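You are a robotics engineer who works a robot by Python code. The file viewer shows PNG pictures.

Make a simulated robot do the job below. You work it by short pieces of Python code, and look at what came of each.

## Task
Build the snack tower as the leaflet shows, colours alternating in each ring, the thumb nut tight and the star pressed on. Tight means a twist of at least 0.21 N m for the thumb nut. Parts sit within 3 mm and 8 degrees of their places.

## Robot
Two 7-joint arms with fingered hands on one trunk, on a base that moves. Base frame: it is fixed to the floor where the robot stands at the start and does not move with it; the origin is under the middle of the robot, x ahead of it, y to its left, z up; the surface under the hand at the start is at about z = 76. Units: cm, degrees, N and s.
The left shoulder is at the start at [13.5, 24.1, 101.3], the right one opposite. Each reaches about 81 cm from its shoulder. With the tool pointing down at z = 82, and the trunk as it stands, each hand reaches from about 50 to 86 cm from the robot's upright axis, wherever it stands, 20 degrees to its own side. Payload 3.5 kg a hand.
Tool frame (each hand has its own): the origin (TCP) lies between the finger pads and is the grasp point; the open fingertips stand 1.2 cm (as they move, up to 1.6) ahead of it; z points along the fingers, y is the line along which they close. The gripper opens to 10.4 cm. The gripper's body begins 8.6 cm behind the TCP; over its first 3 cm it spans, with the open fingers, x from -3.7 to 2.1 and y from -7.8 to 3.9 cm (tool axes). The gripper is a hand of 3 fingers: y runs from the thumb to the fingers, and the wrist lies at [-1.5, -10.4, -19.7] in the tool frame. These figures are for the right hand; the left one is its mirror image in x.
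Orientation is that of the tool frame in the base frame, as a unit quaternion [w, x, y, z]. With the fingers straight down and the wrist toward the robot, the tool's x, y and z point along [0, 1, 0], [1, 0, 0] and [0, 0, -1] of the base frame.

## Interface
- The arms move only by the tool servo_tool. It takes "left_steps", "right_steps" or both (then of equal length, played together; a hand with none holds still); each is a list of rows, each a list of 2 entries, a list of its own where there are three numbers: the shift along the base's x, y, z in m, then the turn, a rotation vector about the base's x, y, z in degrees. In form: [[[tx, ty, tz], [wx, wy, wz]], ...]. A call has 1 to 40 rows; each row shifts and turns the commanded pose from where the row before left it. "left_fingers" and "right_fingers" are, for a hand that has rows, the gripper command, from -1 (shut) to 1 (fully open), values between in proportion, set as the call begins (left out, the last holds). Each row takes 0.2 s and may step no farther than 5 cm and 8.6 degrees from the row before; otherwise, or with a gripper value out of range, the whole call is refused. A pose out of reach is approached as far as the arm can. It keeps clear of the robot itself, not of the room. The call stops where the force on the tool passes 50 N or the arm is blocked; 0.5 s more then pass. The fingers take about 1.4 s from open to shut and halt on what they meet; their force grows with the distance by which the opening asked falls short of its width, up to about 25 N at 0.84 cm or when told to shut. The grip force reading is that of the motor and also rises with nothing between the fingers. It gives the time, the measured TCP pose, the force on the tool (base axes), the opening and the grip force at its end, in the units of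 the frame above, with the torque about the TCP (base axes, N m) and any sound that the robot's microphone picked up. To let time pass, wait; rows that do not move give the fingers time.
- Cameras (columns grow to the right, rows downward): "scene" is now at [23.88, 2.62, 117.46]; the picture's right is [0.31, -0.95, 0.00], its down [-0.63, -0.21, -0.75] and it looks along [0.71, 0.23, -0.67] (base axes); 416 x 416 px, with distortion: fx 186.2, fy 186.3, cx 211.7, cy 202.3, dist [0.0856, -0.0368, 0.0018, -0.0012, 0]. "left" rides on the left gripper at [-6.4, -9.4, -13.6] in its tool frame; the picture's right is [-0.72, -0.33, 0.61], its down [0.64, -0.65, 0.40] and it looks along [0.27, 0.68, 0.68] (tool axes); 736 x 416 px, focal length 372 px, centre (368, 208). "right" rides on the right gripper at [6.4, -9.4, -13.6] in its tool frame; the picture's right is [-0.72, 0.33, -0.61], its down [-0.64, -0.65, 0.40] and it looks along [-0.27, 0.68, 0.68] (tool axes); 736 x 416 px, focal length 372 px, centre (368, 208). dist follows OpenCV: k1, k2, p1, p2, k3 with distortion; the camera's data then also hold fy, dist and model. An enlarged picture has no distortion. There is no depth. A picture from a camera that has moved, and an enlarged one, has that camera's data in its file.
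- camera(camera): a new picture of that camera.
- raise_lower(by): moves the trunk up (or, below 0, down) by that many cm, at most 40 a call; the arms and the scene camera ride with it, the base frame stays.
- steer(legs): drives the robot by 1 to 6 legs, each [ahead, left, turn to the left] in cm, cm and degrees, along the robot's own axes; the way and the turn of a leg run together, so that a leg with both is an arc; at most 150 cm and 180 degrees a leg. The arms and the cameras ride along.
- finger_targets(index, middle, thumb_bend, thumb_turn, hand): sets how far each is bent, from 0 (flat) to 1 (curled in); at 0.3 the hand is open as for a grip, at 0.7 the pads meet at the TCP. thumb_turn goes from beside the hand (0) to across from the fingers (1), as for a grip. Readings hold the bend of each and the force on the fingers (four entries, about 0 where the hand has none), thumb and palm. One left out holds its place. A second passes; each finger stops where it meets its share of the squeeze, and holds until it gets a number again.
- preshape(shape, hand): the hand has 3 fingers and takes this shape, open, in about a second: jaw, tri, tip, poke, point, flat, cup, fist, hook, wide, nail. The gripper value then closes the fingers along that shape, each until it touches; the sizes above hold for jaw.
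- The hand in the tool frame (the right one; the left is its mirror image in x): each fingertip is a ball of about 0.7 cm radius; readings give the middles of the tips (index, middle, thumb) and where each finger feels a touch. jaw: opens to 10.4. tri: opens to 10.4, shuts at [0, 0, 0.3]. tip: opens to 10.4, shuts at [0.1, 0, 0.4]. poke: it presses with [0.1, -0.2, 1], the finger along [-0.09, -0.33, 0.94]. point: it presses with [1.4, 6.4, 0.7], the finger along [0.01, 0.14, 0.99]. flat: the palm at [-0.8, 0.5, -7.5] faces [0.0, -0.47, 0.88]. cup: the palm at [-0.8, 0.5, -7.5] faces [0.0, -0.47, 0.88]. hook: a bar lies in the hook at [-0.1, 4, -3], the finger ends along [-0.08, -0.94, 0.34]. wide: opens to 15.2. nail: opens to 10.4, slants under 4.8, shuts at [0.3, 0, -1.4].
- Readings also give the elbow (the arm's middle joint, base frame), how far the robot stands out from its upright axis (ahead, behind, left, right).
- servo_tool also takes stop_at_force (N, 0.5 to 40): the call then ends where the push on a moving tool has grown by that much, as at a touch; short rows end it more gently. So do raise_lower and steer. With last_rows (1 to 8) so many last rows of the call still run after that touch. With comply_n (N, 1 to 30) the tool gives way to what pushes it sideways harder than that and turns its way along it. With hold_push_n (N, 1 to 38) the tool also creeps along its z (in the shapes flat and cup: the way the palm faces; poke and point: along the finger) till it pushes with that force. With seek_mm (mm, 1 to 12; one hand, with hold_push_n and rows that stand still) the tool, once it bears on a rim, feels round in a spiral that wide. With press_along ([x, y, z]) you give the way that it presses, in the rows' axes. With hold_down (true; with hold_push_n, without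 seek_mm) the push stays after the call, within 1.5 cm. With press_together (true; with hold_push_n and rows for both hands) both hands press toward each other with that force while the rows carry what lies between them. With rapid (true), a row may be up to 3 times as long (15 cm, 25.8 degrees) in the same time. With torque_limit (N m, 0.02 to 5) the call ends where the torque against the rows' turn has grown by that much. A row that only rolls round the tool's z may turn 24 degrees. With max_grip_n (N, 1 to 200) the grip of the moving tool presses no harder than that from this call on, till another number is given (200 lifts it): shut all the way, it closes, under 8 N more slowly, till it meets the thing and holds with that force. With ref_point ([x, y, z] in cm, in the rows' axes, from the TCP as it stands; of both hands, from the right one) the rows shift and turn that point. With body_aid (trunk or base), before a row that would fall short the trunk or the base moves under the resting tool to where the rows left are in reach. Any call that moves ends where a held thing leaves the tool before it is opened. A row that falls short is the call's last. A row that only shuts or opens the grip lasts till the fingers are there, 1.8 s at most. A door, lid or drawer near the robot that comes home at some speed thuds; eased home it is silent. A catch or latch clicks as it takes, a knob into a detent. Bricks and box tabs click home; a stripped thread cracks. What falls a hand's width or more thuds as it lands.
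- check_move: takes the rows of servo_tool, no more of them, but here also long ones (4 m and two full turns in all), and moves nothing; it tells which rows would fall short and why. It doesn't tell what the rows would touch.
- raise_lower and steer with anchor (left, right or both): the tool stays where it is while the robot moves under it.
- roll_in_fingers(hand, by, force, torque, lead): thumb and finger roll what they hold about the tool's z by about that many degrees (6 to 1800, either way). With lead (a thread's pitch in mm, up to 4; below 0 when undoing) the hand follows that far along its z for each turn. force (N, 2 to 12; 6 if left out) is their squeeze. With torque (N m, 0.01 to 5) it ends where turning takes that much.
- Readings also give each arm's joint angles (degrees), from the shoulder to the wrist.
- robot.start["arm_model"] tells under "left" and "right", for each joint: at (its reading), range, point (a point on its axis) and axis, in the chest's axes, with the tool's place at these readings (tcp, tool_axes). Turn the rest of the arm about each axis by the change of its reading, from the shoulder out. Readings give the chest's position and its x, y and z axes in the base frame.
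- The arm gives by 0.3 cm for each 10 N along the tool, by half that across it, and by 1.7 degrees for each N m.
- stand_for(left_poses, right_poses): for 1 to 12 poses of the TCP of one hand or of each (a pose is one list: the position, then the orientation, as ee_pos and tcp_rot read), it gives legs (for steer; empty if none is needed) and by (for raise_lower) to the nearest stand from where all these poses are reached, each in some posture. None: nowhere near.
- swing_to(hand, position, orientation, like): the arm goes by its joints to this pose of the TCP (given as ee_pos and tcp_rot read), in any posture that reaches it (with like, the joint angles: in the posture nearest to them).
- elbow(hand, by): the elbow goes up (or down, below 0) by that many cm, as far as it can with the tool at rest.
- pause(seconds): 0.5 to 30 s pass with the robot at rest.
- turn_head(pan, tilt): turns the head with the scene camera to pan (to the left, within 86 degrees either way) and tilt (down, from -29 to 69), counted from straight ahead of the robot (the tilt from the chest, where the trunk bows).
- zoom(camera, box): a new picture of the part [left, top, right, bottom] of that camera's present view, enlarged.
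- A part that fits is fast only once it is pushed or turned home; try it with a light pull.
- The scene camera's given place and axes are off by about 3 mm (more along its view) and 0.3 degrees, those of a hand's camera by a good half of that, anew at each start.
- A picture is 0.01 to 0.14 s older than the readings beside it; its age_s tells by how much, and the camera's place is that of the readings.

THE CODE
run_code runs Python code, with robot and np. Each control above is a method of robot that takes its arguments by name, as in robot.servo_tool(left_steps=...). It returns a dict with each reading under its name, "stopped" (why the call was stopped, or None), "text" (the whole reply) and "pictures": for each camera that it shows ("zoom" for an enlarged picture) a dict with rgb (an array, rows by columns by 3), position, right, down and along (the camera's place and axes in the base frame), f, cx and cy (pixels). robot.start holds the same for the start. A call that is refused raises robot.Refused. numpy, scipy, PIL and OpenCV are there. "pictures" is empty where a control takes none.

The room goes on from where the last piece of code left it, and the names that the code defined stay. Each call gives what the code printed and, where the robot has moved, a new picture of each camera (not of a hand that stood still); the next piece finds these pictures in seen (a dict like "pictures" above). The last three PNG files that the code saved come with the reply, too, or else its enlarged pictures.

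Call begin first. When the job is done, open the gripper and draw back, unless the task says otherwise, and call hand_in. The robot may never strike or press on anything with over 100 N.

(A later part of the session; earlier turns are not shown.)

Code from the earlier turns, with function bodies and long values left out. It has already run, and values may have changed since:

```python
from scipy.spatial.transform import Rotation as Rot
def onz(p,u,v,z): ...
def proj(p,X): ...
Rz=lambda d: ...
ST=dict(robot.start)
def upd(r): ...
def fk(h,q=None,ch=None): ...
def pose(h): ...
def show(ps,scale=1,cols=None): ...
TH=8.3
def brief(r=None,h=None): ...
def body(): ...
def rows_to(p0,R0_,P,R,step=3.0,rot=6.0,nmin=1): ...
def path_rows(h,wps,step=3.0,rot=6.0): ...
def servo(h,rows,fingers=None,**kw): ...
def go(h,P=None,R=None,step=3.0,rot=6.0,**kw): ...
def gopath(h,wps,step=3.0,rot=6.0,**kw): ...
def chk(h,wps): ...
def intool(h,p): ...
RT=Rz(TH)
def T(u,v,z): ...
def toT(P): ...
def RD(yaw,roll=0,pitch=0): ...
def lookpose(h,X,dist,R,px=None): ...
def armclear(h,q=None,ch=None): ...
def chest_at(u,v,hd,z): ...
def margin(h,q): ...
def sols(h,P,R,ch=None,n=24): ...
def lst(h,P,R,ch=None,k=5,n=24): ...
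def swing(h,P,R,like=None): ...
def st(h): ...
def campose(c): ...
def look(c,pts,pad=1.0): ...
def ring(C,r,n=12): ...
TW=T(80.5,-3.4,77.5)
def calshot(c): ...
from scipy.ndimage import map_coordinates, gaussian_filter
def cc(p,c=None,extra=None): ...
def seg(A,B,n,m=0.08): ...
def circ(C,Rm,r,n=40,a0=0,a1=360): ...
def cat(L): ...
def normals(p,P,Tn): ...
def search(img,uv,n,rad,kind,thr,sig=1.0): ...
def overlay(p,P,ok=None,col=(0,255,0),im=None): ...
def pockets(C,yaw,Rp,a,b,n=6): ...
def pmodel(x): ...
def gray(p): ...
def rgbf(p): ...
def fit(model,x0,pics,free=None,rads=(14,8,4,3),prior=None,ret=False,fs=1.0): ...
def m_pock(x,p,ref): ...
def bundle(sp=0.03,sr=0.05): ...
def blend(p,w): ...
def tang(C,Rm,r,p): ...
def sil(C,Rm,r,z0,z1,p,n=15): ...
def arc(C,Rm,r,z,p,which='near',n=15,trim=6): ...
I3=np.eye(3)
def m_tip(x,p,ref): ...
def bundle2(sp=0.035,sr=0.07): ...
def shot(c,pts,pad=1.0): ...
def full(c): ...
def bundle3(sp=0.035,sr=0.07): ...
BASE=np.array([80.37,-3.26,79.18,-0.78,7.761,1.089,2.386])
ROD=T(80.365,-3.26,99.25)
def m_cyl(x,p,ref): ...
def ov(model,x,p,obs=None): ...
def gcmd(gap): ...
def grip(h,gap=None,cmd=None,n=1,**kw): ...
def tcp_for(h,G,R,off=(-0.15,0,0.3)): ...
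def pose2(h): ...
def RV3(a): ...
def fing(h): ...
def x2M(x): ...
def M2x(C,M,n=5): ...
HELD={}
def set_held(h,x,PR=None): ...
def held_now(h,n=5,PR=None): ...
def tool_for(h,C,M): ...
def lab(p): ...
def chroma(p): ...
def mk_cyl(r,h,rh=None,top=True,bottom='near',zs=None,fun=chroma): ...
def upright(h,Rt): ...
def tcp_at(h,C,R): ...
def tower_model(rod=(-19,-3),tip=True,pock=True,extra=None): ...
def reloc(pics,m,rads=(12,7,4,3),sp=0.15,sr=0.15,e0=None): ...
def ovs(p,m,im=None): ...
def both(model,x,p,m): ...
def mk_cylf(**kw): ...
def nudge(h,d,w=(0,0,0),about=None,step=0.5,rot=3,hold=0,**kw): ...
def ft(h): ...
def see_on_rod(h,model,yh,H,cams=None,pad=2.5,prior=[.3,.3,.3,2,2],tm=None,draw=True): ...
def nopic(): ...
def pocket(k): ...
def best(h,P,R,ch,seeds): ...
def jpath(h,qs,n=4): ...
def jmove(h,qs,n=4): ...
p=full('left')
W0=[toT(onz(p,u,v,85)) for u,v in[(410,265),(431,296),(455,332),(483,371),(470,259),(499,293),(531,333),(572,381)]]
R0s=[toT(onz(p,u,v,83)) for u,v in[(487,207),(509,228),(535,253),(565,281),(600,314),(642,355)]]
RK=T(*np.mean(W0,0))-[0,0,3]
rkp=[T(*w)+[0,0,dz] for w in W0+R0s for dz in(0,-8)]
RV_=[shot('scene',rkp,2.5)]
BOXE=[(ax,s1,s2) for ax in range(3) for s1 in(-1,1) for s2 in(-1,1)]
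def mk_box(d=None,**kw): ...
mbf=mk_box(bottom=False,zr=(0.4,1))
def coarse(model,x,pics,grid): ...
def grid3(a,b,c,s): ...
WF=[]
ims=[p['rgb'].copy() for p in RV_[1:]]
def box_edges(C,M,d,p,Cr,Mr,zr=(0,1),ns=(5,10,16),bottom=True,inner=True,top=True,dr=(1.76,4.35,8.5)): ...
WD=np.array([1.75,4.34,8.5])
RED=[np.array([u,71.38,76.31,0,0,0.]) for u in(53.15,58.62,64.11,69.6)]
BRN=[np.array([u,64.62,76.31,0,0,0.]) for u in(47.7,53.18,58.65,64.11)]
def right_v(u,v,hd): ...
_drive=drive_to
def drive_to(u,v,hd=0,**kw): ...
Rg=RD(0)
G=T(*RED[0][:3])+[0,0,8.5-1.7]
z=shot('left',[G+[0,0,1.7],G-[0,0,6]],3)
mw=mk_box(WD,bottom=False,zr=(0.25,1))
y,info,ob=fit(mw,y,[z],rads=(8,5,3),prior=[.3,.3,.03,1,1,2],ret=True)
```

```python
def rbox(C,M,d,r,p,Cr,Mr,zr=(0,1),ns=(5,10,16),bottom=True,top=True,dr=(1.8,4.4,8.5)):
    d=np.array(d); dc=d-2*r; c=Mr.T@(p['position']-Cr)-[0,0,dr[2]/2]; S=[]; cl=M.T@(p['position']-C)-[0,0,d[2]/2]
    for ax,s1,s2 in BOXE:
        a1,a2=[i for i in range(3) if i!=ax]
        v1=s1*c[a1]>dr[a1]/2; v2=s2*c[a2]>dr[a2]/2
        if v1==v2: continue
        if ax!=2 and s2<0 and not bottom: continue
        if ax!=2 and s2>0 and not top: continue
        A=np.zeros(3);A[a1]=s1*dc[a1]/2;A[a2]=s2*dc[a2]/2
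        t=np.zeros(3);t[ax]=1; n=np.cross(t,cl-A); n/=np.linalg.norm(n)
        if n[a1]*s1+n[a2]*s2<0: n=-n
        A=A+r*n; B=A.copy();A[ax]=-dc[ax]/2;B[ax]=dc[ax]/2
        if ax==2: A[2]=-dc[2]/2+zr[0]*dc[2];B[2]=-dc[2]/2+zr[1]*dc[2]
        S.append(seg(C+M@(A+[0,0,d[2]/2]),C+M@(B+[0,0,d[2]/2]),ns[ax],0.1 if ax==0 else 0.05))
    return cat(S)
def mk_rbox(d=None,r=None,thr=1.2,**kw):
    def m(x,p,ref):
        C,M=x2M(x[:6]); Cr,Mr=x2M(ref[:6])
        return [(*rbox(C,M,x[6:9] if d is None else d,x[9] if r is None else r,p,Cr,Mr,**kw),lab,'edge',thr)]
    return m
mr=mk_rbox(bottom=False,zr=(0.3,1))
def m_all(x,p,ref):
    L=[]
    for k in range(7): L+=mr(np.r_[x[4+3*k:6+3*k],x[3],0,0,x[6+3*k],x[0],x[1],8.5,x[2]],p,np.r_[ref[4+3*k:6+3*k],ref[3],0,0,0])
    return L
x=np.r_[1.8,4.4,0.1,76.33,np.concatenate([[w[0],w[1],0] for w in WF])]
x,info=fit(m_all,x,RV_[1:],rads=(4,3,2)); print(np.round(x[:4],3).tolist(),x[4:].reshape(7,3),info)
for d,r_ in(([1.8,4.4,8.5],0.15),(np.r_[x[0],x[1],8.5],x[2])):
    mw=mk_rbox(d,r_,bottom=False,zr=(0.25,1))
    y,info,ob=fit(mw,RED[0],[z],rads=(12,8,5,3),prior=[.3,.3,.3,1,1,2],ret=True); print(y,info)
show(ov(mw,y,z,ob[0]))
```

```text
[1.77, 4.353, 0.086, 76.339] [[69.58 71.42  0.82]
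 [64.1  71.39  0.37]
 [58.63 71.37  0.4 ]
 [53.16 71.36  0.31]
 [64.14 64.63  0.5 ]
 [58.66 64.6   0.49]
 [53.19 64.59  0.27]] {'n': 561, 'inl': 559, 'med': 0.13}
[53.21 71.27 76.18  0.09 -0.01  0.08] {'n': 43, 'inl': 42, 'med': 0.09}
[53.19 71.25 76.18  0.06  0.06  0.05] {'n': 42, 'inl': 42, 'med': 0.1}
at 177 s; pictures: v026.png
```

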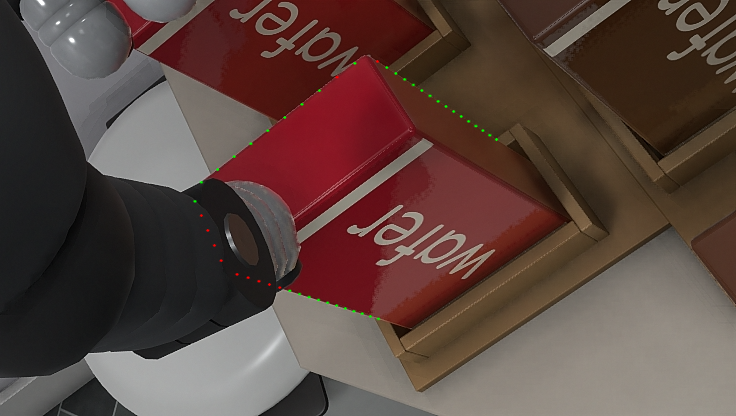

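```python
WD=np.array([1.77,4.355,8.45]); WR=0.09
mw=mk_rbox(WD,WR,bottom=False,zr=(0.25,1)); mwh=mk_rbox(WD,WR,bottom=True,zr=(0,0.75),top=False)
G=T(y[0],y[1],84.8-1.7); Pg=tcp_for('left',G,Rg)
r=go('left',Pg,Rg,step=0.8,stop_at_force=3); st('left')
if not r['stopped']:
    grip('left',cmd=-1,max_grip_n=10); fing('left')
    set_held('left',np.r_[y[0],y[1],76.36,0,0,y[5]])
    nudge('left',[0,0,3],step=0.5,stop_at_force=6); nudge('left',[0,0,9],step=2); fing('left')
    yh=held_now('left',6); z=shot('left',[T(*yh[:3]),T(*yh[:3])+[0,0,8]],2.8)
    y,info,ob=fit(mwh,yh,[z],rads=(14,8,5,3),prior=[.15,.15,.15,2,2,2],ret=True); print(yh,y,info)
    show(ov(mwh,y,z,ob[0]))
```

```text
left T [53.13 71.26 83.46] rv [-0.1 -0.1 -0. ] F [-0.3, 0.3, 0.9] gap 3.32 grip 0.0 q [ 63 105 -78 115  77 -26  15] elb [ 18.1  73.2 116.1] wr [ 42.9  72.8 103.2]
left gap 1.56 grip 9.7 ff [2.5, 1.8, 0.0, 0.0, 4.3, 0.0] tips [[-0.67, 1.28, 0.34], [1.15, 1.29, 0.35], [-0.02, -1.59, 0.32]] F [-0.2, 0.1, -0.3]
left gap 1.41 grip 9.5 ff [5.4, 3.2, 0.1, 0.0, 8.7, 0.0] tips [[-0.67, 1.28, 0.34], [1.15, 1.29, 0.35], [0.01, -1.47, 0.23]] F [0.2, 0.4, -0.3]
[53.07 71.25 88.46  0.34  0.25  0.  ] [52.99 71.39 88.72  0.87  0.07  2.77] {'n': 39, 'inl': 37, 'med': 0.1}
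at 184 s; pictures: scene, left, v027.png
```

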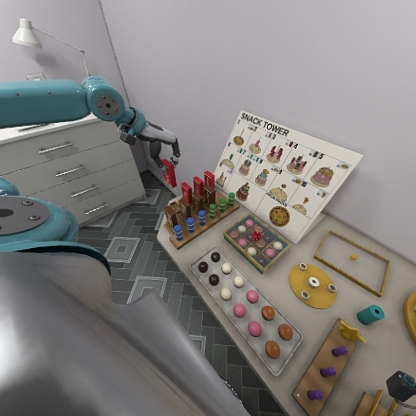

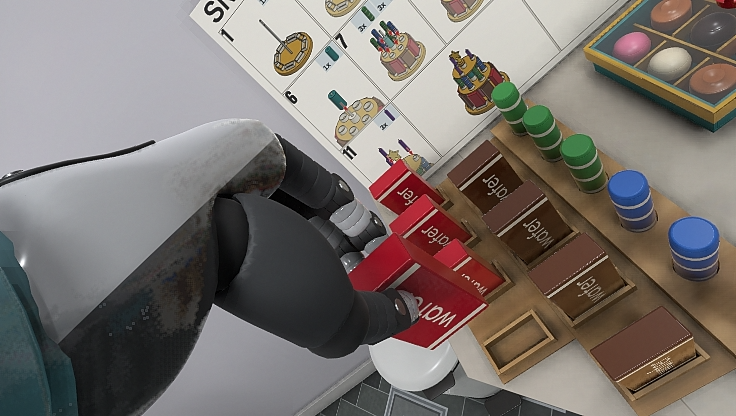

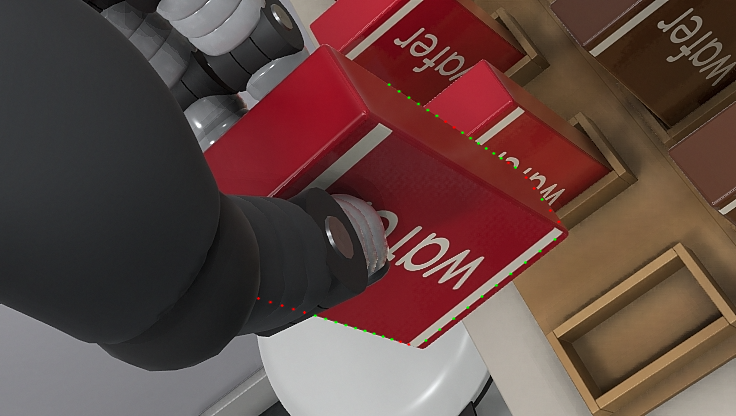

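```python
mwf=mk_rbox(None,WR,zr=(0,1))
x,info,ob=fit(mwf,np.r_[yh,WD],[z],free=[0,1,2,3,4,5,8],rads=(14,8,5,3),prior=[.15,.15,.15,2,2,2,1,1,.3],ret=True); print(np.round(x,3).tolist(),info)
im1=ov(mwf,x,z,ob[0])
set_held('left',x[:6]); print(HELD['left'][0])
go('left',T(58,52,106),RD(-10),step=2)
drive_to(17,6,-20); st('left'); body()
upd(robot.turn_head(pan=15,tilt=45))
show(im1)
```

```text
[53.002, 71.384, 88.682, 0.932, -0.283, 2.897, 1.77, 4.355, 8.197] {'n': 46, 'inl': 43, 'med': 0.23}
[ 0.21 -0.02  6.88]
base now (table) [16.71  6.16] -20.200000000000003
left T [ 68.1   18.49 105.88] rv [ -0.1  -0.1 -34.8] F [0.2, -0.2, -0.8] gap 1.45 grip 9.5 q [ 82  74 -38 130  84 -90  38] elb [ 53.   48.7 111.5] wr [ 60.4  25.6 125.6]
t 189.6 base [15.65, 8.51, -11.9] chest [22.66, 6.93, 113.12] [0.9596, -0.2023, -0.1954] trunk [-22.5, 52.9] out [49.4, 24.0, 59.8, 40.1]
at 191 s; pictures: scene, right, left, v028.png
```

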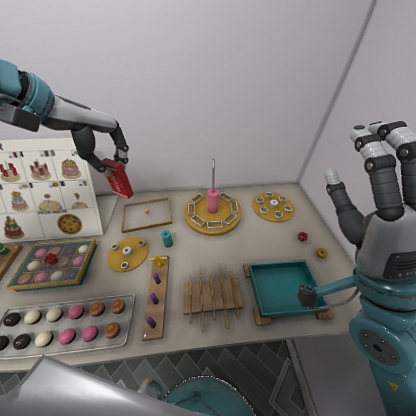

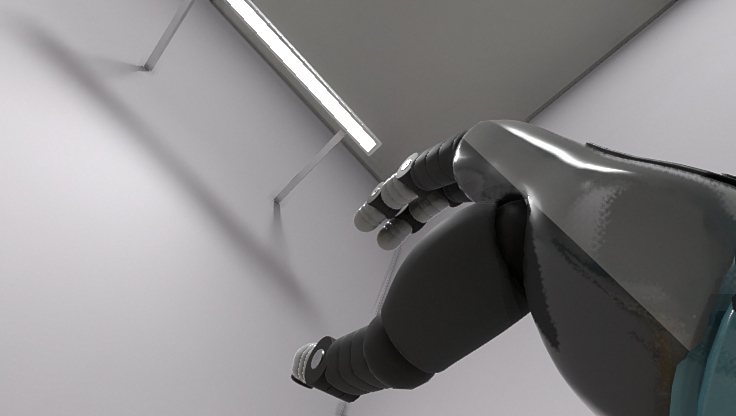

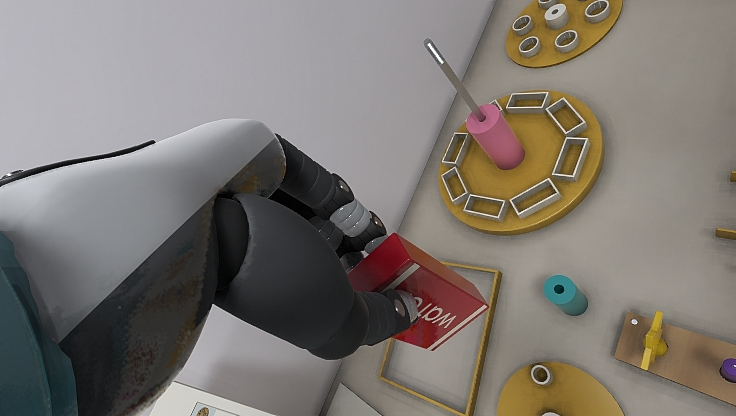

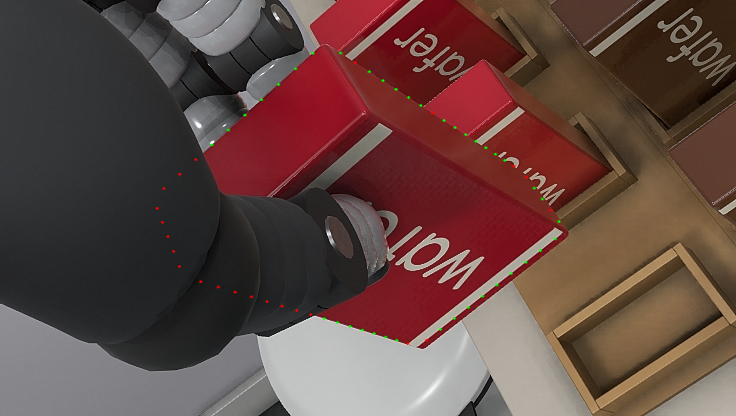

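```python
def pocket_target(k,Mnow):
    C,a=pocket(k); M=RT@Rz(a)
    if M[:,0]@Mnow[:,0]<0: M=M@Rz(180)
    return C,M
def over_pocket(k,yaw,roll,dz):
    C,M=pocket_target(k,RD(yaw,roll)@HELD['left'][1]); P,R=tool_for('left',C+[0,0,dz],M); return P,R,C,M
tmw=tower_model(rod=(-11,-3))
def loc_pics(c,pts,pad,tm,wide=None):
    a=shot(c,pts,pad); b=shot(c,ring(TW+[0,0,1.5],9.5) if wide is None else wide,0.3)
    k=0.15 if c!='scene' else 0.3
    e,info=reloc([a,b],tm,sp=k,sr=k,rads=(16,10,6,3)); print(' ',c,e,info); return cc(a,e)
def see_wafer(k,model,free=None,extra=(),cams=('left','scene'),draw=True,prior=[.15,.15,.15,1.5,1.5,1.5]):
    yh=held_now('left',6); C0=T(*yh[:3])
    pics=[loc_pics(c,[C0-[0,0,2.5],C0+[0,0,8.5]],2.8,tmw) for c in cams]
    x=np.r_[yh,extra]; pr=list(prior)+[0.2]*len(extra)
    x,info=fit(model,x,pics[:1],free=range(6),rads=(12,7,4),prior=pr)
    x,info=fit(model,x,pics,free=free,rads=(5,3,3),prior=pr)
    Cw,Mw=x2M(x[:6]); C,M=pocket_target(k,Mw)
    d=toT(C-Cw); w=toT(Rot.from_matrix(M@Mw.T).as_rotvec(degrees=True))
    print('wafer',np.round(x,2),info,'to go',d,w)
    if draw: show([both(model,x,p,tmw) for p in pics])
    return x,d,w
WD[2]=8.25
P,R,C,M=over_pocket(4,0,0,2.4)
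gopath('left',[(P+T(-3,3,10),R),(P+[0,0,3],R)],step=2); go('left',P,R,step=1,stop_at_force=3); st('left')
x,d,w=see_wafer(4,mwf,free=range(9),extra=WD)
```

```text
left T [72.81 -3.26 87.21] rv [-0.7  0.1 -3.5] F [0.8, -0.2, -0.5] gap 1.44 grip 10.1 q [ 90  28 -87 106  43 -92  93] elb [ 63.4  27.1 107.3] wr [ 62.7  -0.9 106.9]
  left [ 0.01 -0.05  0.   -0.04 -0.07 -0.04] {'n': 123, 'inl': 109, 'med': 0.33}
  scene [ 0.06 -0.01 -0.01 -0.02  0.   -0.  ] {'n': 229, 'inl': 221, 'med': 0.11}
wafer [72.68 -3.22 80.45 -0.33  1.19 -1.48  1.85  4.32  7.93] {'n': 84, 'inl': 81, 'med': 0.14} to go [-0.07  0.06 -2.49] [ 0.32 -1.19  0.7 ]
at 196 s; pictures: scene, left, v029.png
```

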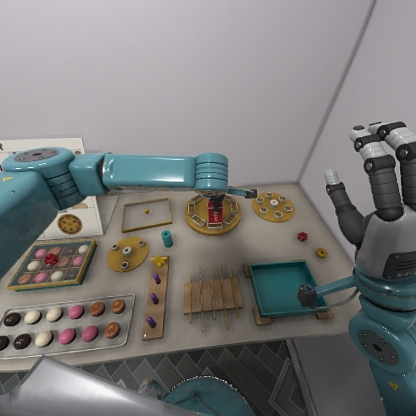

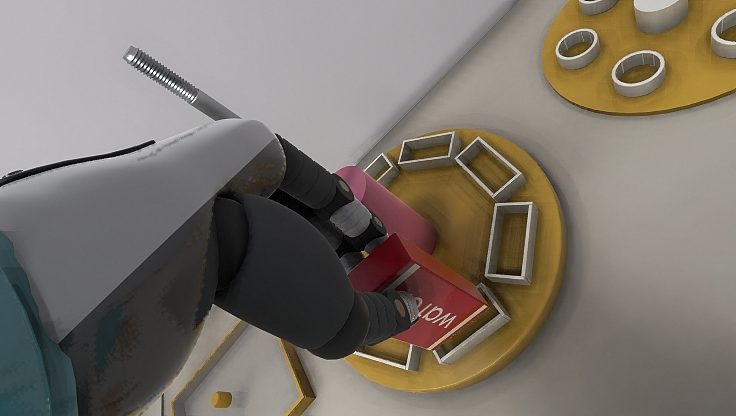

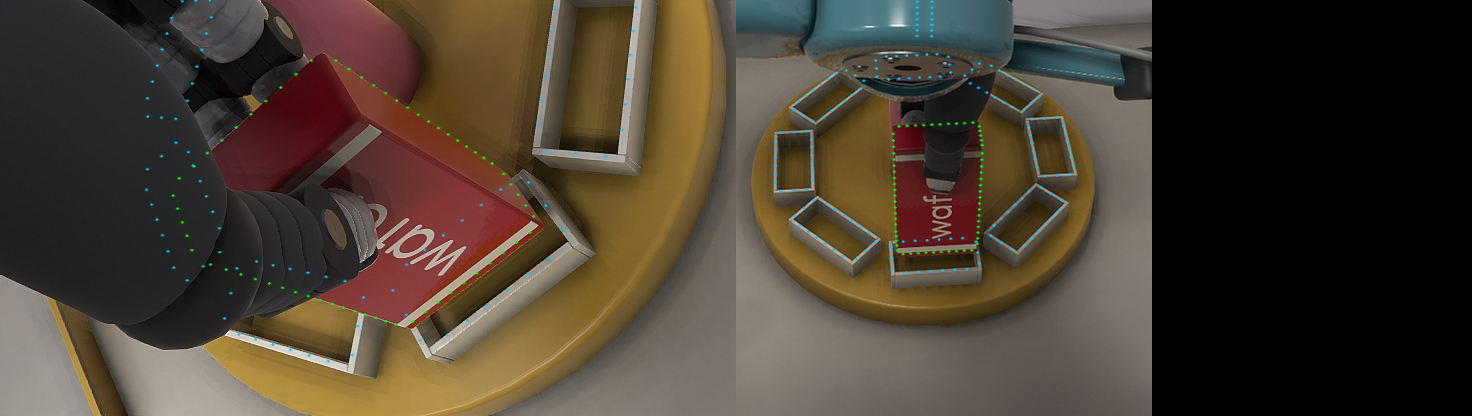

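```python
def blue(p): return p['rgb'][...,2].astype(float)
def mk_waf(d=None,s=None,sil_kw={},stripes=(0,1),silh=True):
    def m(x,p,ref):
        C,M=x2M(x[:6]); Cr,Mr=x2M(ref[:6]); dd=x[6:9] if d is None else d; ss=x[9] if s is None else s
        L=[(*rbox(C,M,dd,WR,p,Cr,Mr,**sil_kw),lab,'edge',1.2)] if silh else []
        c=Mr.T@(p['position']-Cr)
        if abs(c[0])>2.5 and len(stripes):
            sx=np.sign(c[0])*dd[0]/2
            E=[seg(C+M@[sx,-1.9,zz],C+M@[sx,1.9,zz],12) for zz in[(ss,dd[2]-ss)[i] for i in stripes]]
            L.append((*cat(E),blue_s,'ridge',1.0))
        return L
    return m
def blue_s(p):
    d=np.linalg.norm(p['position']-T(*LASTW[:3])); return gaussian_filter(blue(p),max(0.5,0.085*p['f']/d))
LASTW=held_now('left',6); C0=T(*LASTW[:3])
pics=[loc_pics(c,[C0-[0,0,2.5],C0+[0,0,8.5]],2.8,tmw) for c in('left','scene')]
mf=mk_waf()
for h0 in(8.2,8.35):
  for s0 in(0.5,0.65):
    x=np.r_[LASTW,1.77,4.355,h0,s0]
    x,info=fit(mf,x,pics,free=[0,1,2,3,4,5,8,9],rads=(4,3,2),prior=[.2,.2,.2,2,2,2,.1,.1,.3,.3]); print(np.round(x,3).tolist(),info)
show([ov(mf,x,p)[40:400,(180 if p['cam']=='left' else 100):(640 if p['cam']=='left' else 300)] for p in pics],2)
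```

```text
left [ 0.02 -0.04 -0.   -0.03 -0.11 -0.01] {'n': 123, 'inl': 113, 'med': 0.34}
  scene [ 0.06 -0.02 -0.01 -0.04  0.01 -0.  ] {'n': 235, 'inl': 224, 'med': 0.11}
[72.624, -3.225, 80.486, -0.536, 1.854, -1.744, 1.77, 4.355, 7.902, 0.352] {'n': 111, 'inl': 111, 'med': 0.2}
[72.619, -3.225, 80.508, -0.544, 1.904, -1.907, 1.77, 4.355, 7.886, 0.334] {'n': 110, 'inl': 109, 'med': 0.21}
[72.607, -3.229, 80.527, -0.587, 2.065, -1.824, 1.77, 4.355, 7.859, 0.317] {'n': 107, 'inl': 106, 'med': 0.22}
[72.622, -3.227, 80.493, -0.561, 1.883, -1.754, 1.77, 4.355, 7.897, 0.344] {'n': 106, 'inl': 105, 'med': 0.17}
at 196 s; pictures: v030.png
```

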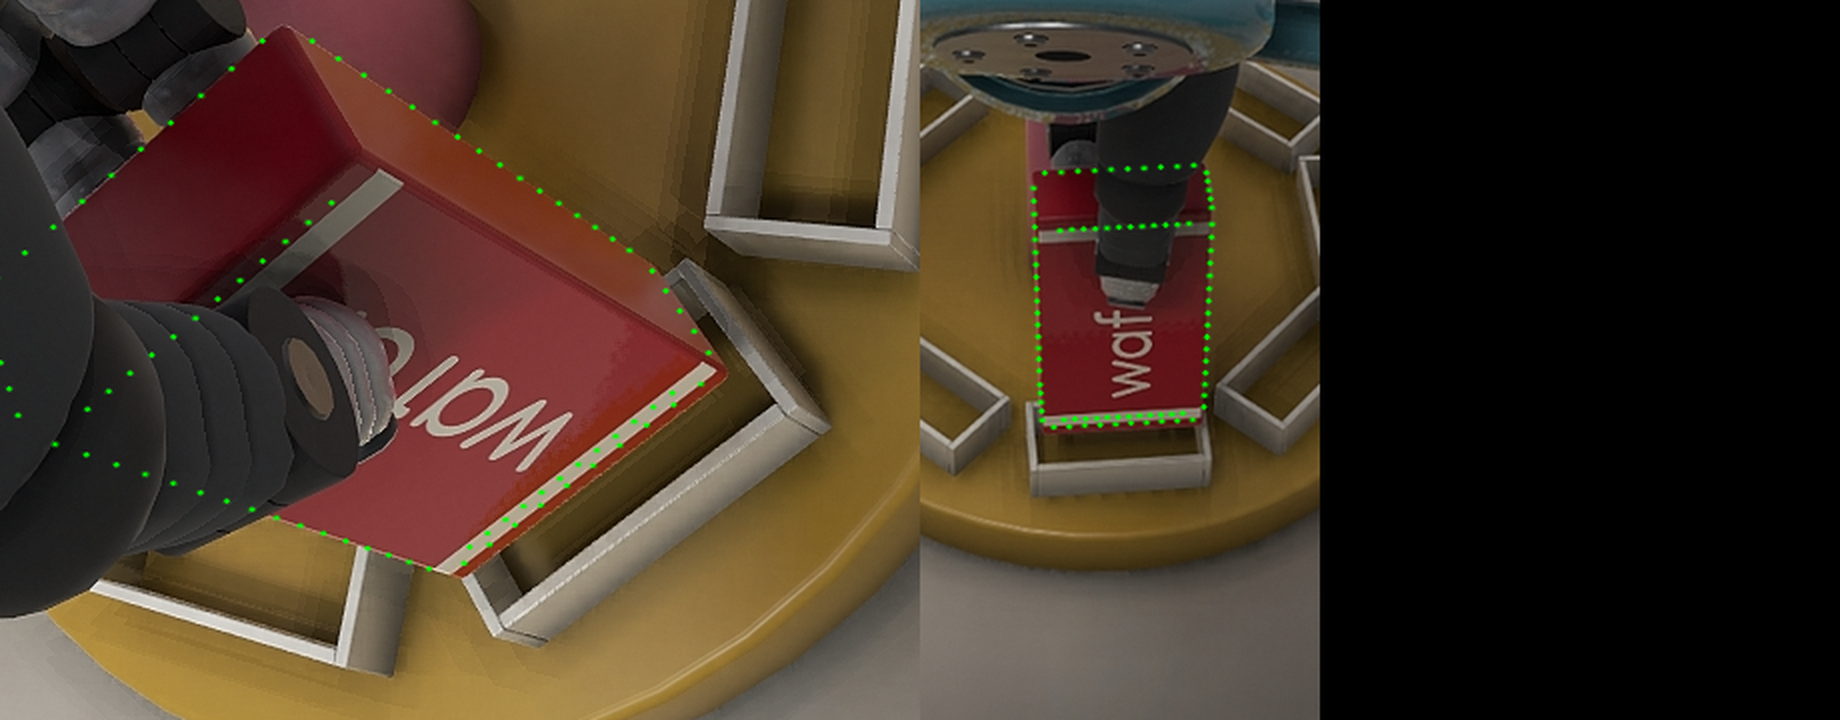

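```python
mf1=mk_waf(sil_kw=dict(bottom=False,top=False))
x=np.r_[72.7,-3.22,80.2,-0.4,1.0,-1.5,1.77,4.355,8.35,0.62]
x,info=fit(mf1,x,pics,free=[0,1,2,3,4,5,8],rads=(10,6,3),prior=[.2,.2,.3,2,2,2,.1,.1,.3,.3]); print(np.round(x,3).tolist(),info)
x,info=fit(mf,x,pics,free=[0,1,2,3,4,5,8,9],rads=(3,2,2),prior=[.2,.2,.3,2,2,2,.1,.1,.3,.3]); print(np.round(x,3).tolist(),info)
x2,info=fit(mf,x,pics,rads=(2,2),prior=[.2,.2,.3,2,2,2,.1,.1,.3,.3]); print(np.round(x2,3).tolist(),info)
x3,info=fit(mf,x2,pics[:1],free=range(6),rads=(2,2),prior=[.2,.2,.3,2,2,2,.1,.1,.3,.3]); print(np.round(x3,3).tolist(),info)
show([ov(mf,x2,p)[40:400,(180 if p['cam']=='left' else 100):(640 if p['cam']=='left' else 300)] for p in pics],1.6)
```

```text
[72.591, -3.235, 80.193, -0.616, 2.124, -1.899, 1.77, 4.355, 8.255, 0.62] {'n': 91, 'inl': 88, 'med': 0.24}
[72.592, -3.241, 80.235, -0.665, 2.126, -1.798, 1.77, 4.355, 8.149, 0.57] {'n': 114, 'inl': 113, 'med': 0.14}
[72.587, -3.241, 80.238, -0.654, 2.12, -1.928, 1.762, 4.356, 8.157, 0.574] {'n': 110, 'inl': 110, 'med': 0.09}
[72.592, -3.243, 80.217, -0.679, 2.137, -1.556, 1.762, 4.356, 8.157, 0.574] {'n': 66, 'inl': 66, 'med': 0.07}
at 196 s; pictures: v031.png
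```

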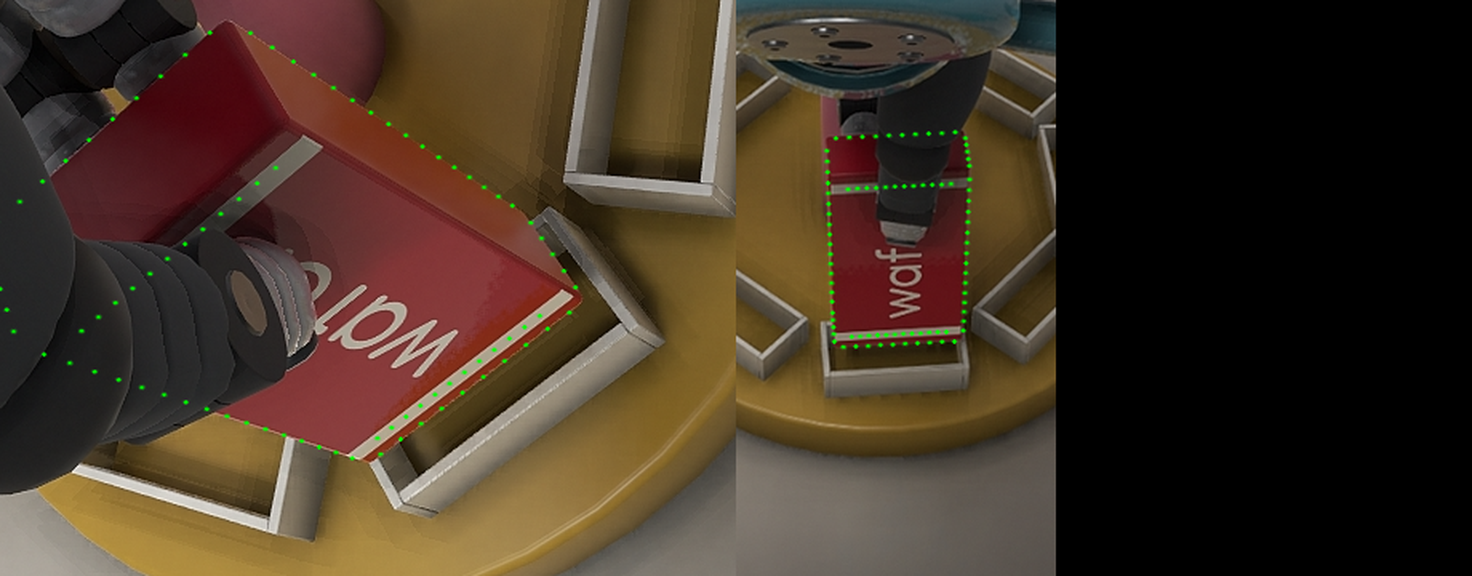

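```python
WD=np.array([1.762,4.356,8.157]); WS=0.574
mw1=mk_waf(WD,WS,sil_kw=dict(bottom=False,top=False)); mw2=mk_waf(WD,WS)
def fit_waf(x,pics,prior=[.2,.2,.2,2,2,2]):
    global LASTW; LASTW=np.array(x)
    x,info=fit(mw1,x,pics[:1],rads=(14,8,4),prior=prior)
    return fit(mw2,x,pics,rads=(3,2,2),prior=prior)
def see_wafer(k,cams=('left',),draw=False):
    PR=pose2('left'); yh=held_now('left',6,PR); C0=T(*yh[:3])
    pics=[loc_pics(c,[C0-[0,0,2.5],C0+[0,0,8.5]],2.8,tmw) for c in cams]
    x,info=fit_waf(yh,pics); set_held('left',x,PR)
    Cw,Mw=x2M(x); C,M=pocket_target(k,Mw)
    d=toT(C-Cw); w=toT(Rot.from_matrix(M@Mw.T).as_rotvec(degrees=True))
    print('wafer',np.round(x,2),info,'to go',d,w)
    if draw: show([both(mw2,x,p,tmw) for p in pics])
    return x,d,w,info
def align_wafer(k,cams=('left',),n=4,dz=1.55):
    for i in range(n):
        x,d,w,info=see_wafer(k,cams)
        assert info['inl']>35 and np.abs(d[:2]).max()<0.8
        if i>0 and np.hypot(d[0],d[1])<0.045 and np.abs(w).max()<0.6: break
        nudge('left',[d[0],d[1],d[2]+dz],w,about=T(*x[:3]),hold=2)
    return x,d,w
set_held('left',x2[:6])
x,d,w=align_wafer(4,('left','scene'))
r=nudge('left',[0,0,d[2]-0.25],step=0.12,stop_at_force=2.5); ft('left')
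x,d,w,info=see_wafer(4,('left','scene'),draw=True)
```

```text
left [ 0.02 -0.05  0.01 -0.05 -0.11 -0.05] {'n': 116, 'inl': 106, 'med': 0.31}
  scene [ 0.05 -0.01 -0.   -0.02  0.02  0.01] {'n': 231, 'inl': 222, 'med': 0.12}
wafer [72.59 -3.24 80.22 -0.66  2.13 -1.69] {'n': 109, 'inl': 109, 'med': 0.14} to go [ 0.01  0.09 -2.26] [ 0.65 -2.13  0.91]
  left [-0.14  0.1  -0.01  0.2   0.1  -0.29] {'n': 109, 'inl': 106, 'med': 0.39}
  scene [ 0.05 -0.04 -0.01 -0.05  0.03  0.01] {'n': 187, 'inl': 175, 'med': 0.13}
wafer [72.55 -3.17 79.63 -0.59 -0.39 -1.14] {'n': 94, 'inl': 94, 'med': 0.35} to go [ 0.06  0.01 -1.67] [0.59 0.39 0.36]
  left [-0.06  0.    0.02 -0.01 -0.03 -0.05] {'n': 112, 'inl': 106, 'med': 0.3}
  scene [ 0.19 -0.15  0.01 -0.15 -0.07  0.07] {'n': 203, 'inl': 194, 'med': 0.13}
wafer [72.57 -3.2  79.44  0.35  0.27 -0.43] {'n': 106, 'inl': 106, 'med': 0.18} to go [ 0.04  0.05 -1.48] [-0.35 -0.27 -0.35]
  left [-0.11  0.21  0.01  0.35  0.14 -0.58] {'n': 119, 'inl': 103, 'med': 0.44}
  scene [ 0.11 -0.01 -0.05 -0.02 -0.03  0.02] {'n': 193, 'inl': 186, 'med': 0.11}
wafer [72.68 -3.09 79.43 -0.33 -0.41 -0.63] {'n': 83, 'inl': 83, 'med': 0.11} to go [-0.07 -0.06 -1.47] [ 0.34  0.41 -0.15]
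left [72.61 -3.5  84.81] F [0.05 1.   1.3 ] T [-0.   -0.01  0.02] gap 1.44 [5.4, 3.3, 0.0, 0.1, 8.6, 0.1]
  left [-0.01  0.03 -0.08 -0.   -0.09 -0.12] {'n': 97, 'inl': 95, 'med': 0.2}
  scene [ 0.08 -0.03 -0.01 -0.05 -0.01 -0.01] {'n': 181, 'inl': 167, 'med': 0.17}
wafer [72.5  -3.27 78.12 -0.25  0.47 -2.2 ] {'n': 88, 'inl': 85, 'med': 0.27} to go [ 0.11  0.11 -0.16] [ 0.24 -0.48  1.42]
at 203 s; pictures: scene, left, v032.png
```

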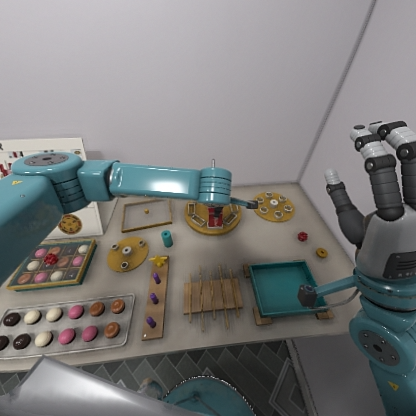

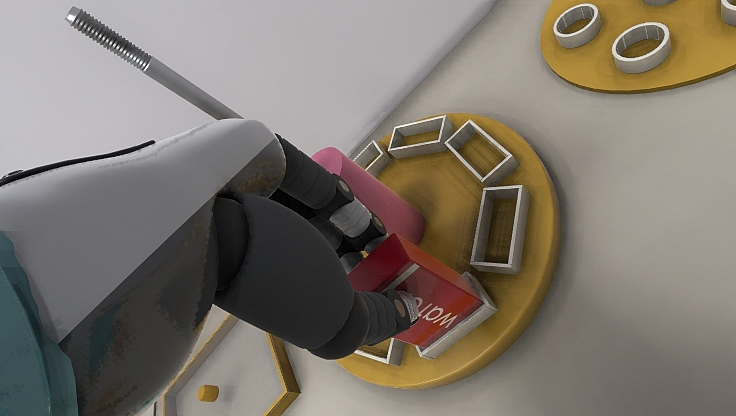

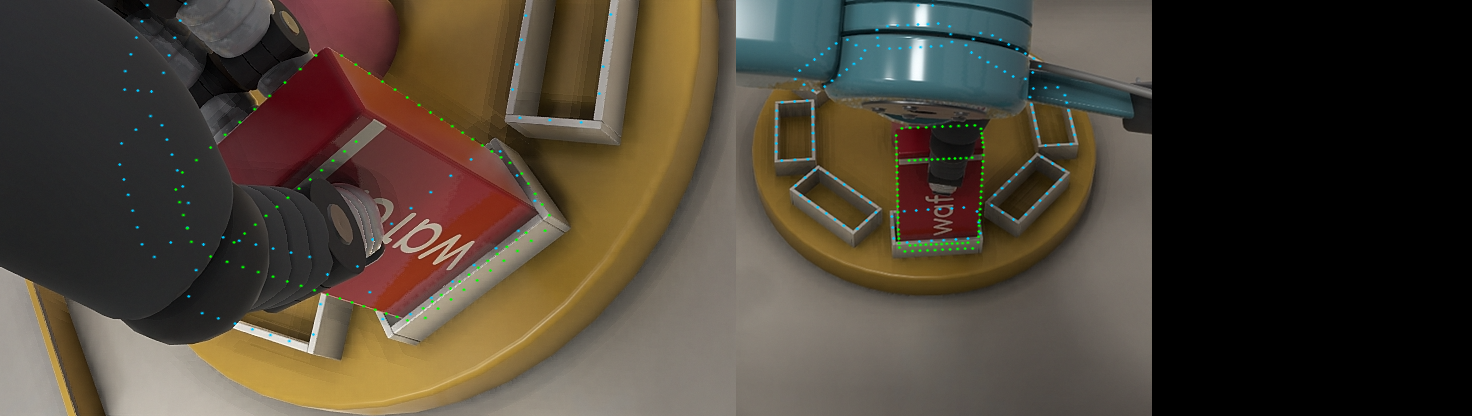

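```python
from scipy.ndimage import gaussian_filter1d as g1
def search(img,uv,n,rad,kind,thr,sig=1.0):
    if isinstance(kind,tuple): kind,sig=kind
    mg=np.ceil(3*sig); s=np.arange(-rad-mg,rad+mg+0.01,0.5); t=np.stack([-n[:,1],n[:,0]],1)
    ch=[img] if img.ndim==2 else [img[...,i] for i in range(img.shape[2])]
    pr=[]
    for c in ch:
        acc=0
        for o in(-2,-1,0,1,2):
            xy=uv[:,None,:]+s[None,:,None]*n[:,None,:]+o*t[:,None,:]
            acc=acc+map_coordinates(c,[xy[...,1],xy[...,0]],order=1,mode='nearest')
        pr.append(acc/5)
    if kind=='ridge':
        sc=-g1(pr[0],2*sig,axis=1,order=2,mode='nearest')*(2*sig)**2
        sc=sc-0.5*np.abs(g1(pr[0],2*sig,axis=1,order=1,mode='nearest'))*(2*sig)*0
    elif kind=='edge': sc=np.sqrt(sum(g1(q,2*sig,axis=1,order=1)**2 for q in pr))*2
    elif kind=='pos': sc=g1(pr[0],2*sig,axis=1,order=1)*2
    elif kind=='neg': sc=-g1(pr[0],2*sig,axis=1,order=1)*2
    w=np.exp(-0.5*(s/(1.2*rad))**2)*(np.abs(s)<=rad)
    k=np.clip(np.argmax(sc*w,1),1,len(s)-2); i=np.arange(len(k))
    a,b,c=sc[i,k-1],sc[i,k],sc[i,k+1]; den=a-2*b+c
    off=np.where(den<-1e-9,0.5*(a-c)/np.minimum(den,-1e-9),0)
    H,W=img.shape[:2]
    ok=(b>thr)&(b>=a)&(b>=c)&(uv[:,0]>4)&(uv[:,0]<W-5)&(uv[:,1]>4)&(uv[:,1]<H-5)
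    return uv+n*(s[k]+0.5*np.clip(off,-1,1))[:,None],ok
def hand_mask(p,P):
    """True where the point is not hidden by the camera's own hand (dark pixels)"""
    uv=proj(p,P); H,W=p['rgb'].shape[:2]; i=np.clip(uv[:,1].astype(int),0,H-1); j=np.clip(uv[:,0].astype(int),0,W-1)
    return (uv[:,0]>0)&(uv[:,0]<W)&(uv[:,1]>0)&(uv[:,1]<H)
FILLED=[]
def rim_edges(p,ks):
    """outer and inner edges of the pocket rims' top faces, with polarity"""
    C=T(*BASE[:3]); A=[];B=[]
    for k in ks:
        M=RT@Rz(BASE[3]+45*k)
        for o,L in((0.1,A),(-0.1,B)):
            c=[C+M@[BASE[4]+sa*(BASE[5]+o),sb*(BASE[6]+o),0] for sa,sb in((-1,-1),(1,-1),(1,1),(-1,1))]
            for i in range(4): L.append(seg(c[i],c[(i+1)%4],6 if i%2 else 3,0.17))
    return cat(A),cat(B)
def tower_model(rod=(-19,-3),tip=True,pock=True,extra=None):
    def m(p):
        L=[]
        if pock:
            d=np.linalg.norm(p['position']-TW); wpx=0.2*p['f']/d
            if wpx<4.5: L.append((*pmodel(BASE),gray,('ridge',max(1.3,0.5*wpx)),3))
            else:
                A,B=rim_edges(p,range(8)); L+=[(*A,gray,'pos',2),(*B,gray,'neg',2)]
        if rod: L.append((*sil(ROD,I3,0.394,rod[0],rod[1],p,20),lab,'edge',1.2))
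        if tip: L+=[(*arc(ROD,I3,0.293,0,p,'far',10,25),lab,'edge',1.2),(*sil(ROD,I3,0.391,-2.3,-0.5,p,8),lab,'edge',1.2)]
        if extra: L+=extra(p)
        return L
    return m
tmw=tower_model(rod=(-11,-3))
a=shot('left',ring(TW+[0,0,1.5],9.5),0.3); a2=shot('left',[pocket(5)[0],pocket(6)[0]],2.5)
for q in(a,a2):
    uv,n=normals(q,*rim_edges(q,[6])[0]); print('normal points outward:',((uv-uv.mean(0))*n).sum(1).mean()>0, 0.2*q['f']/np.linalg.norm(q['position']-TW))
print(reloc([a2],tmw))
r=nudge('left',[0,0,-0.4],step=0.1,stop_at_force=2.5); ft('left')
grip('left',3.0); nudge('left',[0,0,4],step=0.8,stop_at_force=3); nudge('left',[-3,3,8],step=2); st('left')
FILLED.append(4)
show(shot('scene',[TW+[0,0,9],TW-[0,0,2]],11))
```

```text
normal points outward: False 4.192333146247077
normal points outward: False 6.9648780131646895
(array([-0.05,  0.01, -0.01, -0.  , -0.02, -0.15]), {'n': 117, 'inl': 117, 'med': 0.21})
STOPPED: stopped in row 4 (left hand): the force on the tool changed by as much as was asked; the commanded pose now lies on the row's line, as far along as the tool got
left [72.62 -3.49 84.81] F [0.03 0.2  1.1 ] T [0.02 0.02 0.01] gap 1.44 [5.4, 3.3, 0.0, 0.0, 8.7, 0.0]
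left T [69.49 -0.35 96.9 ] rv [ 0.3 -1.6 -2.7] F [-0.3, -0.4, -1.2] gap 2.94 grip 0.1 q [ 101   32  -82  118   54 -104   96] elb [ 63.7  28.8 112.9] wr [ 58.8   1.5 116.5]
at 209 s; pictures: scene, left, v033.png
```

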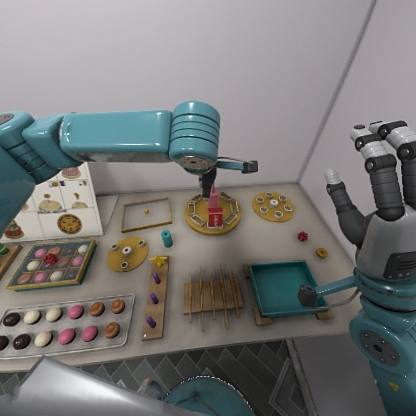

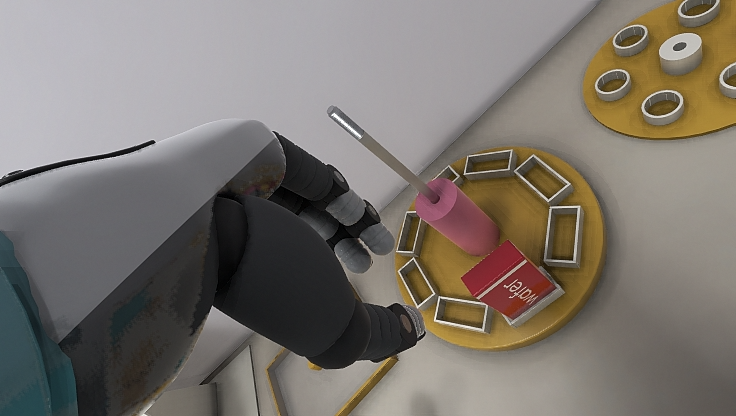

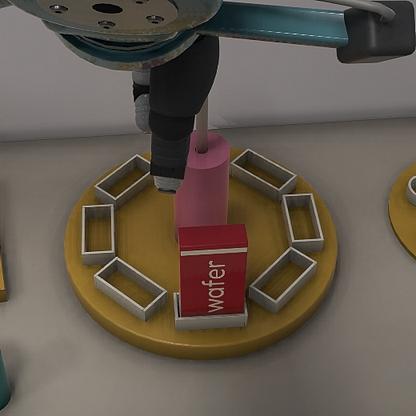

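```python
def hand_spheres(h,gap=3.0):
    g=gap/2+0.7; S=[]
    def chain(pts,n=4):
        for (a,ra),(b,rb) in zip(pts[:-1],pts[1:]):
            for t in np.linspace(0,1,n): S.append(np.r_[np.array(a)*(1-t)+np.array(b)*t,ra*(1-t)+rb*t])
    for x in(0.65,-1.15): chain([((x,g,0.35),0.8),((x,g+0.7,-1.8),0.95),((x*1.1,max(g+1.0,3.4),-4.3),1.05),((x*1.2,3.0,-7.8),1.3)])
    chain([((0,-g,0.3),0.85),((0,-g-0.9,-2.3),1.05),((0,-max(g+1.3,3.9),-5.2),1.4),((0,-3.4,-9),2.0)])
    for x in(0.6,-1.6): chain([((x,2.4,-8.8),1.8),((x,-2,-11.5),2.2),((x,-5.5,-13.5),2.4)])
    chain([((-1.5,-7,-15.3),3.7),((-1.5,-10.4,-19.7),5.3)],3)
    chain([((0,-7.5,-15.5),1.0),((6,-10,-15),1.2),((6.8,-10.2,-14.5),1.9)],3)
    S=np.array(S)
    if h=='left': S[:,0]*=-1
    return S
def d_cyl(X,c,r,z0,z1):
    a=np.hypot(X[:,0]-c[0],X[:,1]-c[1])-r; b=np.maximum(z0-X[:,2],X[:,2]-z1)
    return np.hypot(np.maximum(a,0),np.maximum(b,0))+np.minimum(np.maximum(a,b),0)
def d_box(X,c,yaw,d):
    L=np.abs((X-np.array(c)-[0,0,d[2]/2])@Rz(yaw))-np.array(d)/2
    return np.linalg.norm(np.maximum(L,0),axis=1)+np.minimum(L.max(1),0)
EXTRA={}
RACKW=[('r',i) for i in(1,2,3)]+[('b',i) for i in range(4)]
ROLLS=[np.array([u,58.5]) for u in(46.5,51.1,55.6,60.1,64.7,69.2)]
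def obstacles(X,skip=()):
    o={'rod':d_cyl(X,BASE,0.4,78,99.3),'pink':d_cyl(X,BASE,2,78,86.8),'base':d_cyl(X,BASE,10.8,76,79.2),'table':X[:,2]-76,'back':95-X[:,0],'wall':X[:,1]+41.7}
    n=np.array([-0.91,0,0.415]); t=np.array([0.415,0,0.91]); Y=X-[75.6,34,76]
    o['leaflet']=np.linalg.norm(np.stack([Y@n,np.maximum(0,np.maximum(-Y[:,1],Y[:,1]-42)),np.maximum(0,Y@t-30)],1),axis=1)
    for k in FILLED: o['w%d'%k]=d_box(X,toT(pocket(k)[0]),pocket(k)[1],[1.8,4.4,8.3])
    for c,i in RACKW: o[c+str(i)]=d_box(X,(RED if c=='r' else BRN)[i][:3],0,[1.8,4.4,8.55])
    for i,c in enumerate(ROLLS):
        if c is not None: o['roll%d'%i]=d_cyl(X,c,1.2,76,83.2)
    for k,f in EXTRA.items(): o[k]=f(X)
    return {k:v for k,v in o.items() if k not in skip}
def clearance(h,wps,gap=3.0,skip=(),held=None,start=True,n=8):
    S=hand_spheres(h,gap); out={}
    if held is not None: S=np.vstack([S,held])
    W=([pose(h)] if start else [wps[0]])+list(wps)
    for (P0,R0_),(P1,R1) in zip(W[:-1],W[1:]):
        w=Rot.from_matrix(R1@R0_.T).as_rotvec()
        for t in np.linspace(0,1,n):
            X=(S[:,:3]@(Rot.from_rotvec(w*t).as_matrix()@R0_).T+np.array(P0)*(1-t)+np.array(P1)*t)@RT
            for k,v in obstacles(X,skip).items(): out[k]=min(out.get(k,99),float((v-S[:,3]).min()))
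    return [(k,round(v,1)) for k,v in sorted(out.items(),key=lambda kv:kv[1])[:3]]
def held_waf():
    c,m=HELD['left']; return np.array([np.r_[c+m@[0,y,z],1.0] for y in(-1.3,0,1.3) for z in(1,3,5,7)])
def safe_go(h,wps,lim=1.0,step=2.5,gap=3.0,skip=(),held=None,**kw):
    c=clearance(h,wps,gap,skip,held); t=chk(h,wps)['text']
    assert c[0][1]>=lim,('clearance',c)
    assert t.startswith('every row'),t
    return gopath(h,wps,step=step,**kw)
def to_rack(v=19):
    P,R=pose('left'); safe_go('left',[(T(66,18,107),RD(-35))]); drive_to(17,v,5)
def pick_wafer(c,i,roll,depth=1.7):
    x0=(RED if c=='r' else BRN)[i].copy(); x0[2]=76.66
    Rg=RD(0,roll); G=T(x0[0],x0[1],84.8-depth); Pg=tcp_for('left',G,Rg); me=(c+str(i),)
    print('pick clear',clearance('left',[(Pg+[0,0,5],Rg),(Pg,Rg)],3.2,me,start=False))
    safe_go('left',[(Pg+[0,0,15],Rg),(Pg+[0,0,5],Rg)]); grip('left',3.2)
    z=shot('left',[G+[0,0,1.7],G-[0,0,6]],3)
    m1=mk_waf(WD,WS,sil_kw=dict(bottom=False,zr=(0.25,1)),stripes=(1,))
    global LASTW; LASTW=x0
    y=coarse(mk_rbox(WD,WR,bottom=False,zr=(0.25,1)),x0,[z],grid3(.3,.3,0,.1)); y,info,ob=fit(m1,y,[z],rads=(8,5,3),prior=[.3,.3,.05,.7,.7,1.5],ret=True); print('rack',y,info)
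    im=ov(m1,y,z,ob[0])
    if not(info['inl']>28 and np.abs(y[:2]-x0[:2]).max()<0.45): show(im); raise Exception('wafer not found')
    G=T(y[0],y[1],84.8-depth); Pg=tcp_for('left',G,Rg)
    r=go('left',Pg,Rg,step=0.8,stop_at_force=3); assert not r['stopped']
    grip('left',cmd=-1,max_grip_n=10,n=2); set_held('left',np.r_[y[0],y[1],76.66,0,0,y[5]]); RACKW.remove((c,i))
    r=nudge('left',[0,0,2.5],step=0.5,stop_at_force=6); assert not r['stopped']
    nudge('left',[0,0,10],step=2); fing('left')
    PR=pose2('left'); yh=held_now('left',6,PR); z=shot('left',[T(*yh[:3]),T(*yh[:3])+[0,0,8]],2.8)
    y,info=fit_waf(yh,[z],prior=[.3,.3,.2,3,3,3]); print('held',y,info); set_held('left',y,PR)
    return im,ov(mw2,y,z)
to_rack(); ims=pick_wafer('r',1,0); show(list(ims),0.8)
```

```text
base now (table) [17.05 18.95] 4.899999999999999
pick clear [('r2', 0.7), ('b3', 3.1), ('b2', 3.2)]
rack [58.72 71.29 76.63  0.19 -0.38 -0.58] {'n': 41, 'inl': 41, 'med': 0.09}
left gap 1.43 grip 10.0 ff [6.0, 2.9, 0.0, 0.1, 9.0, 0.0] tips [[-0.58, 1.37, 0.38], [1.08, 1.38, 0.24], [-0.01, -1.51, 0.25]] F [0.5, 0.1, -0.3]
held [58.45 71.34 89.19 -0.26  4.03 -1.01] {'n': 53, 'inl': 52, 'med': 0.27}
at 224 s; pictures: scene, right, left, v034.png
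```

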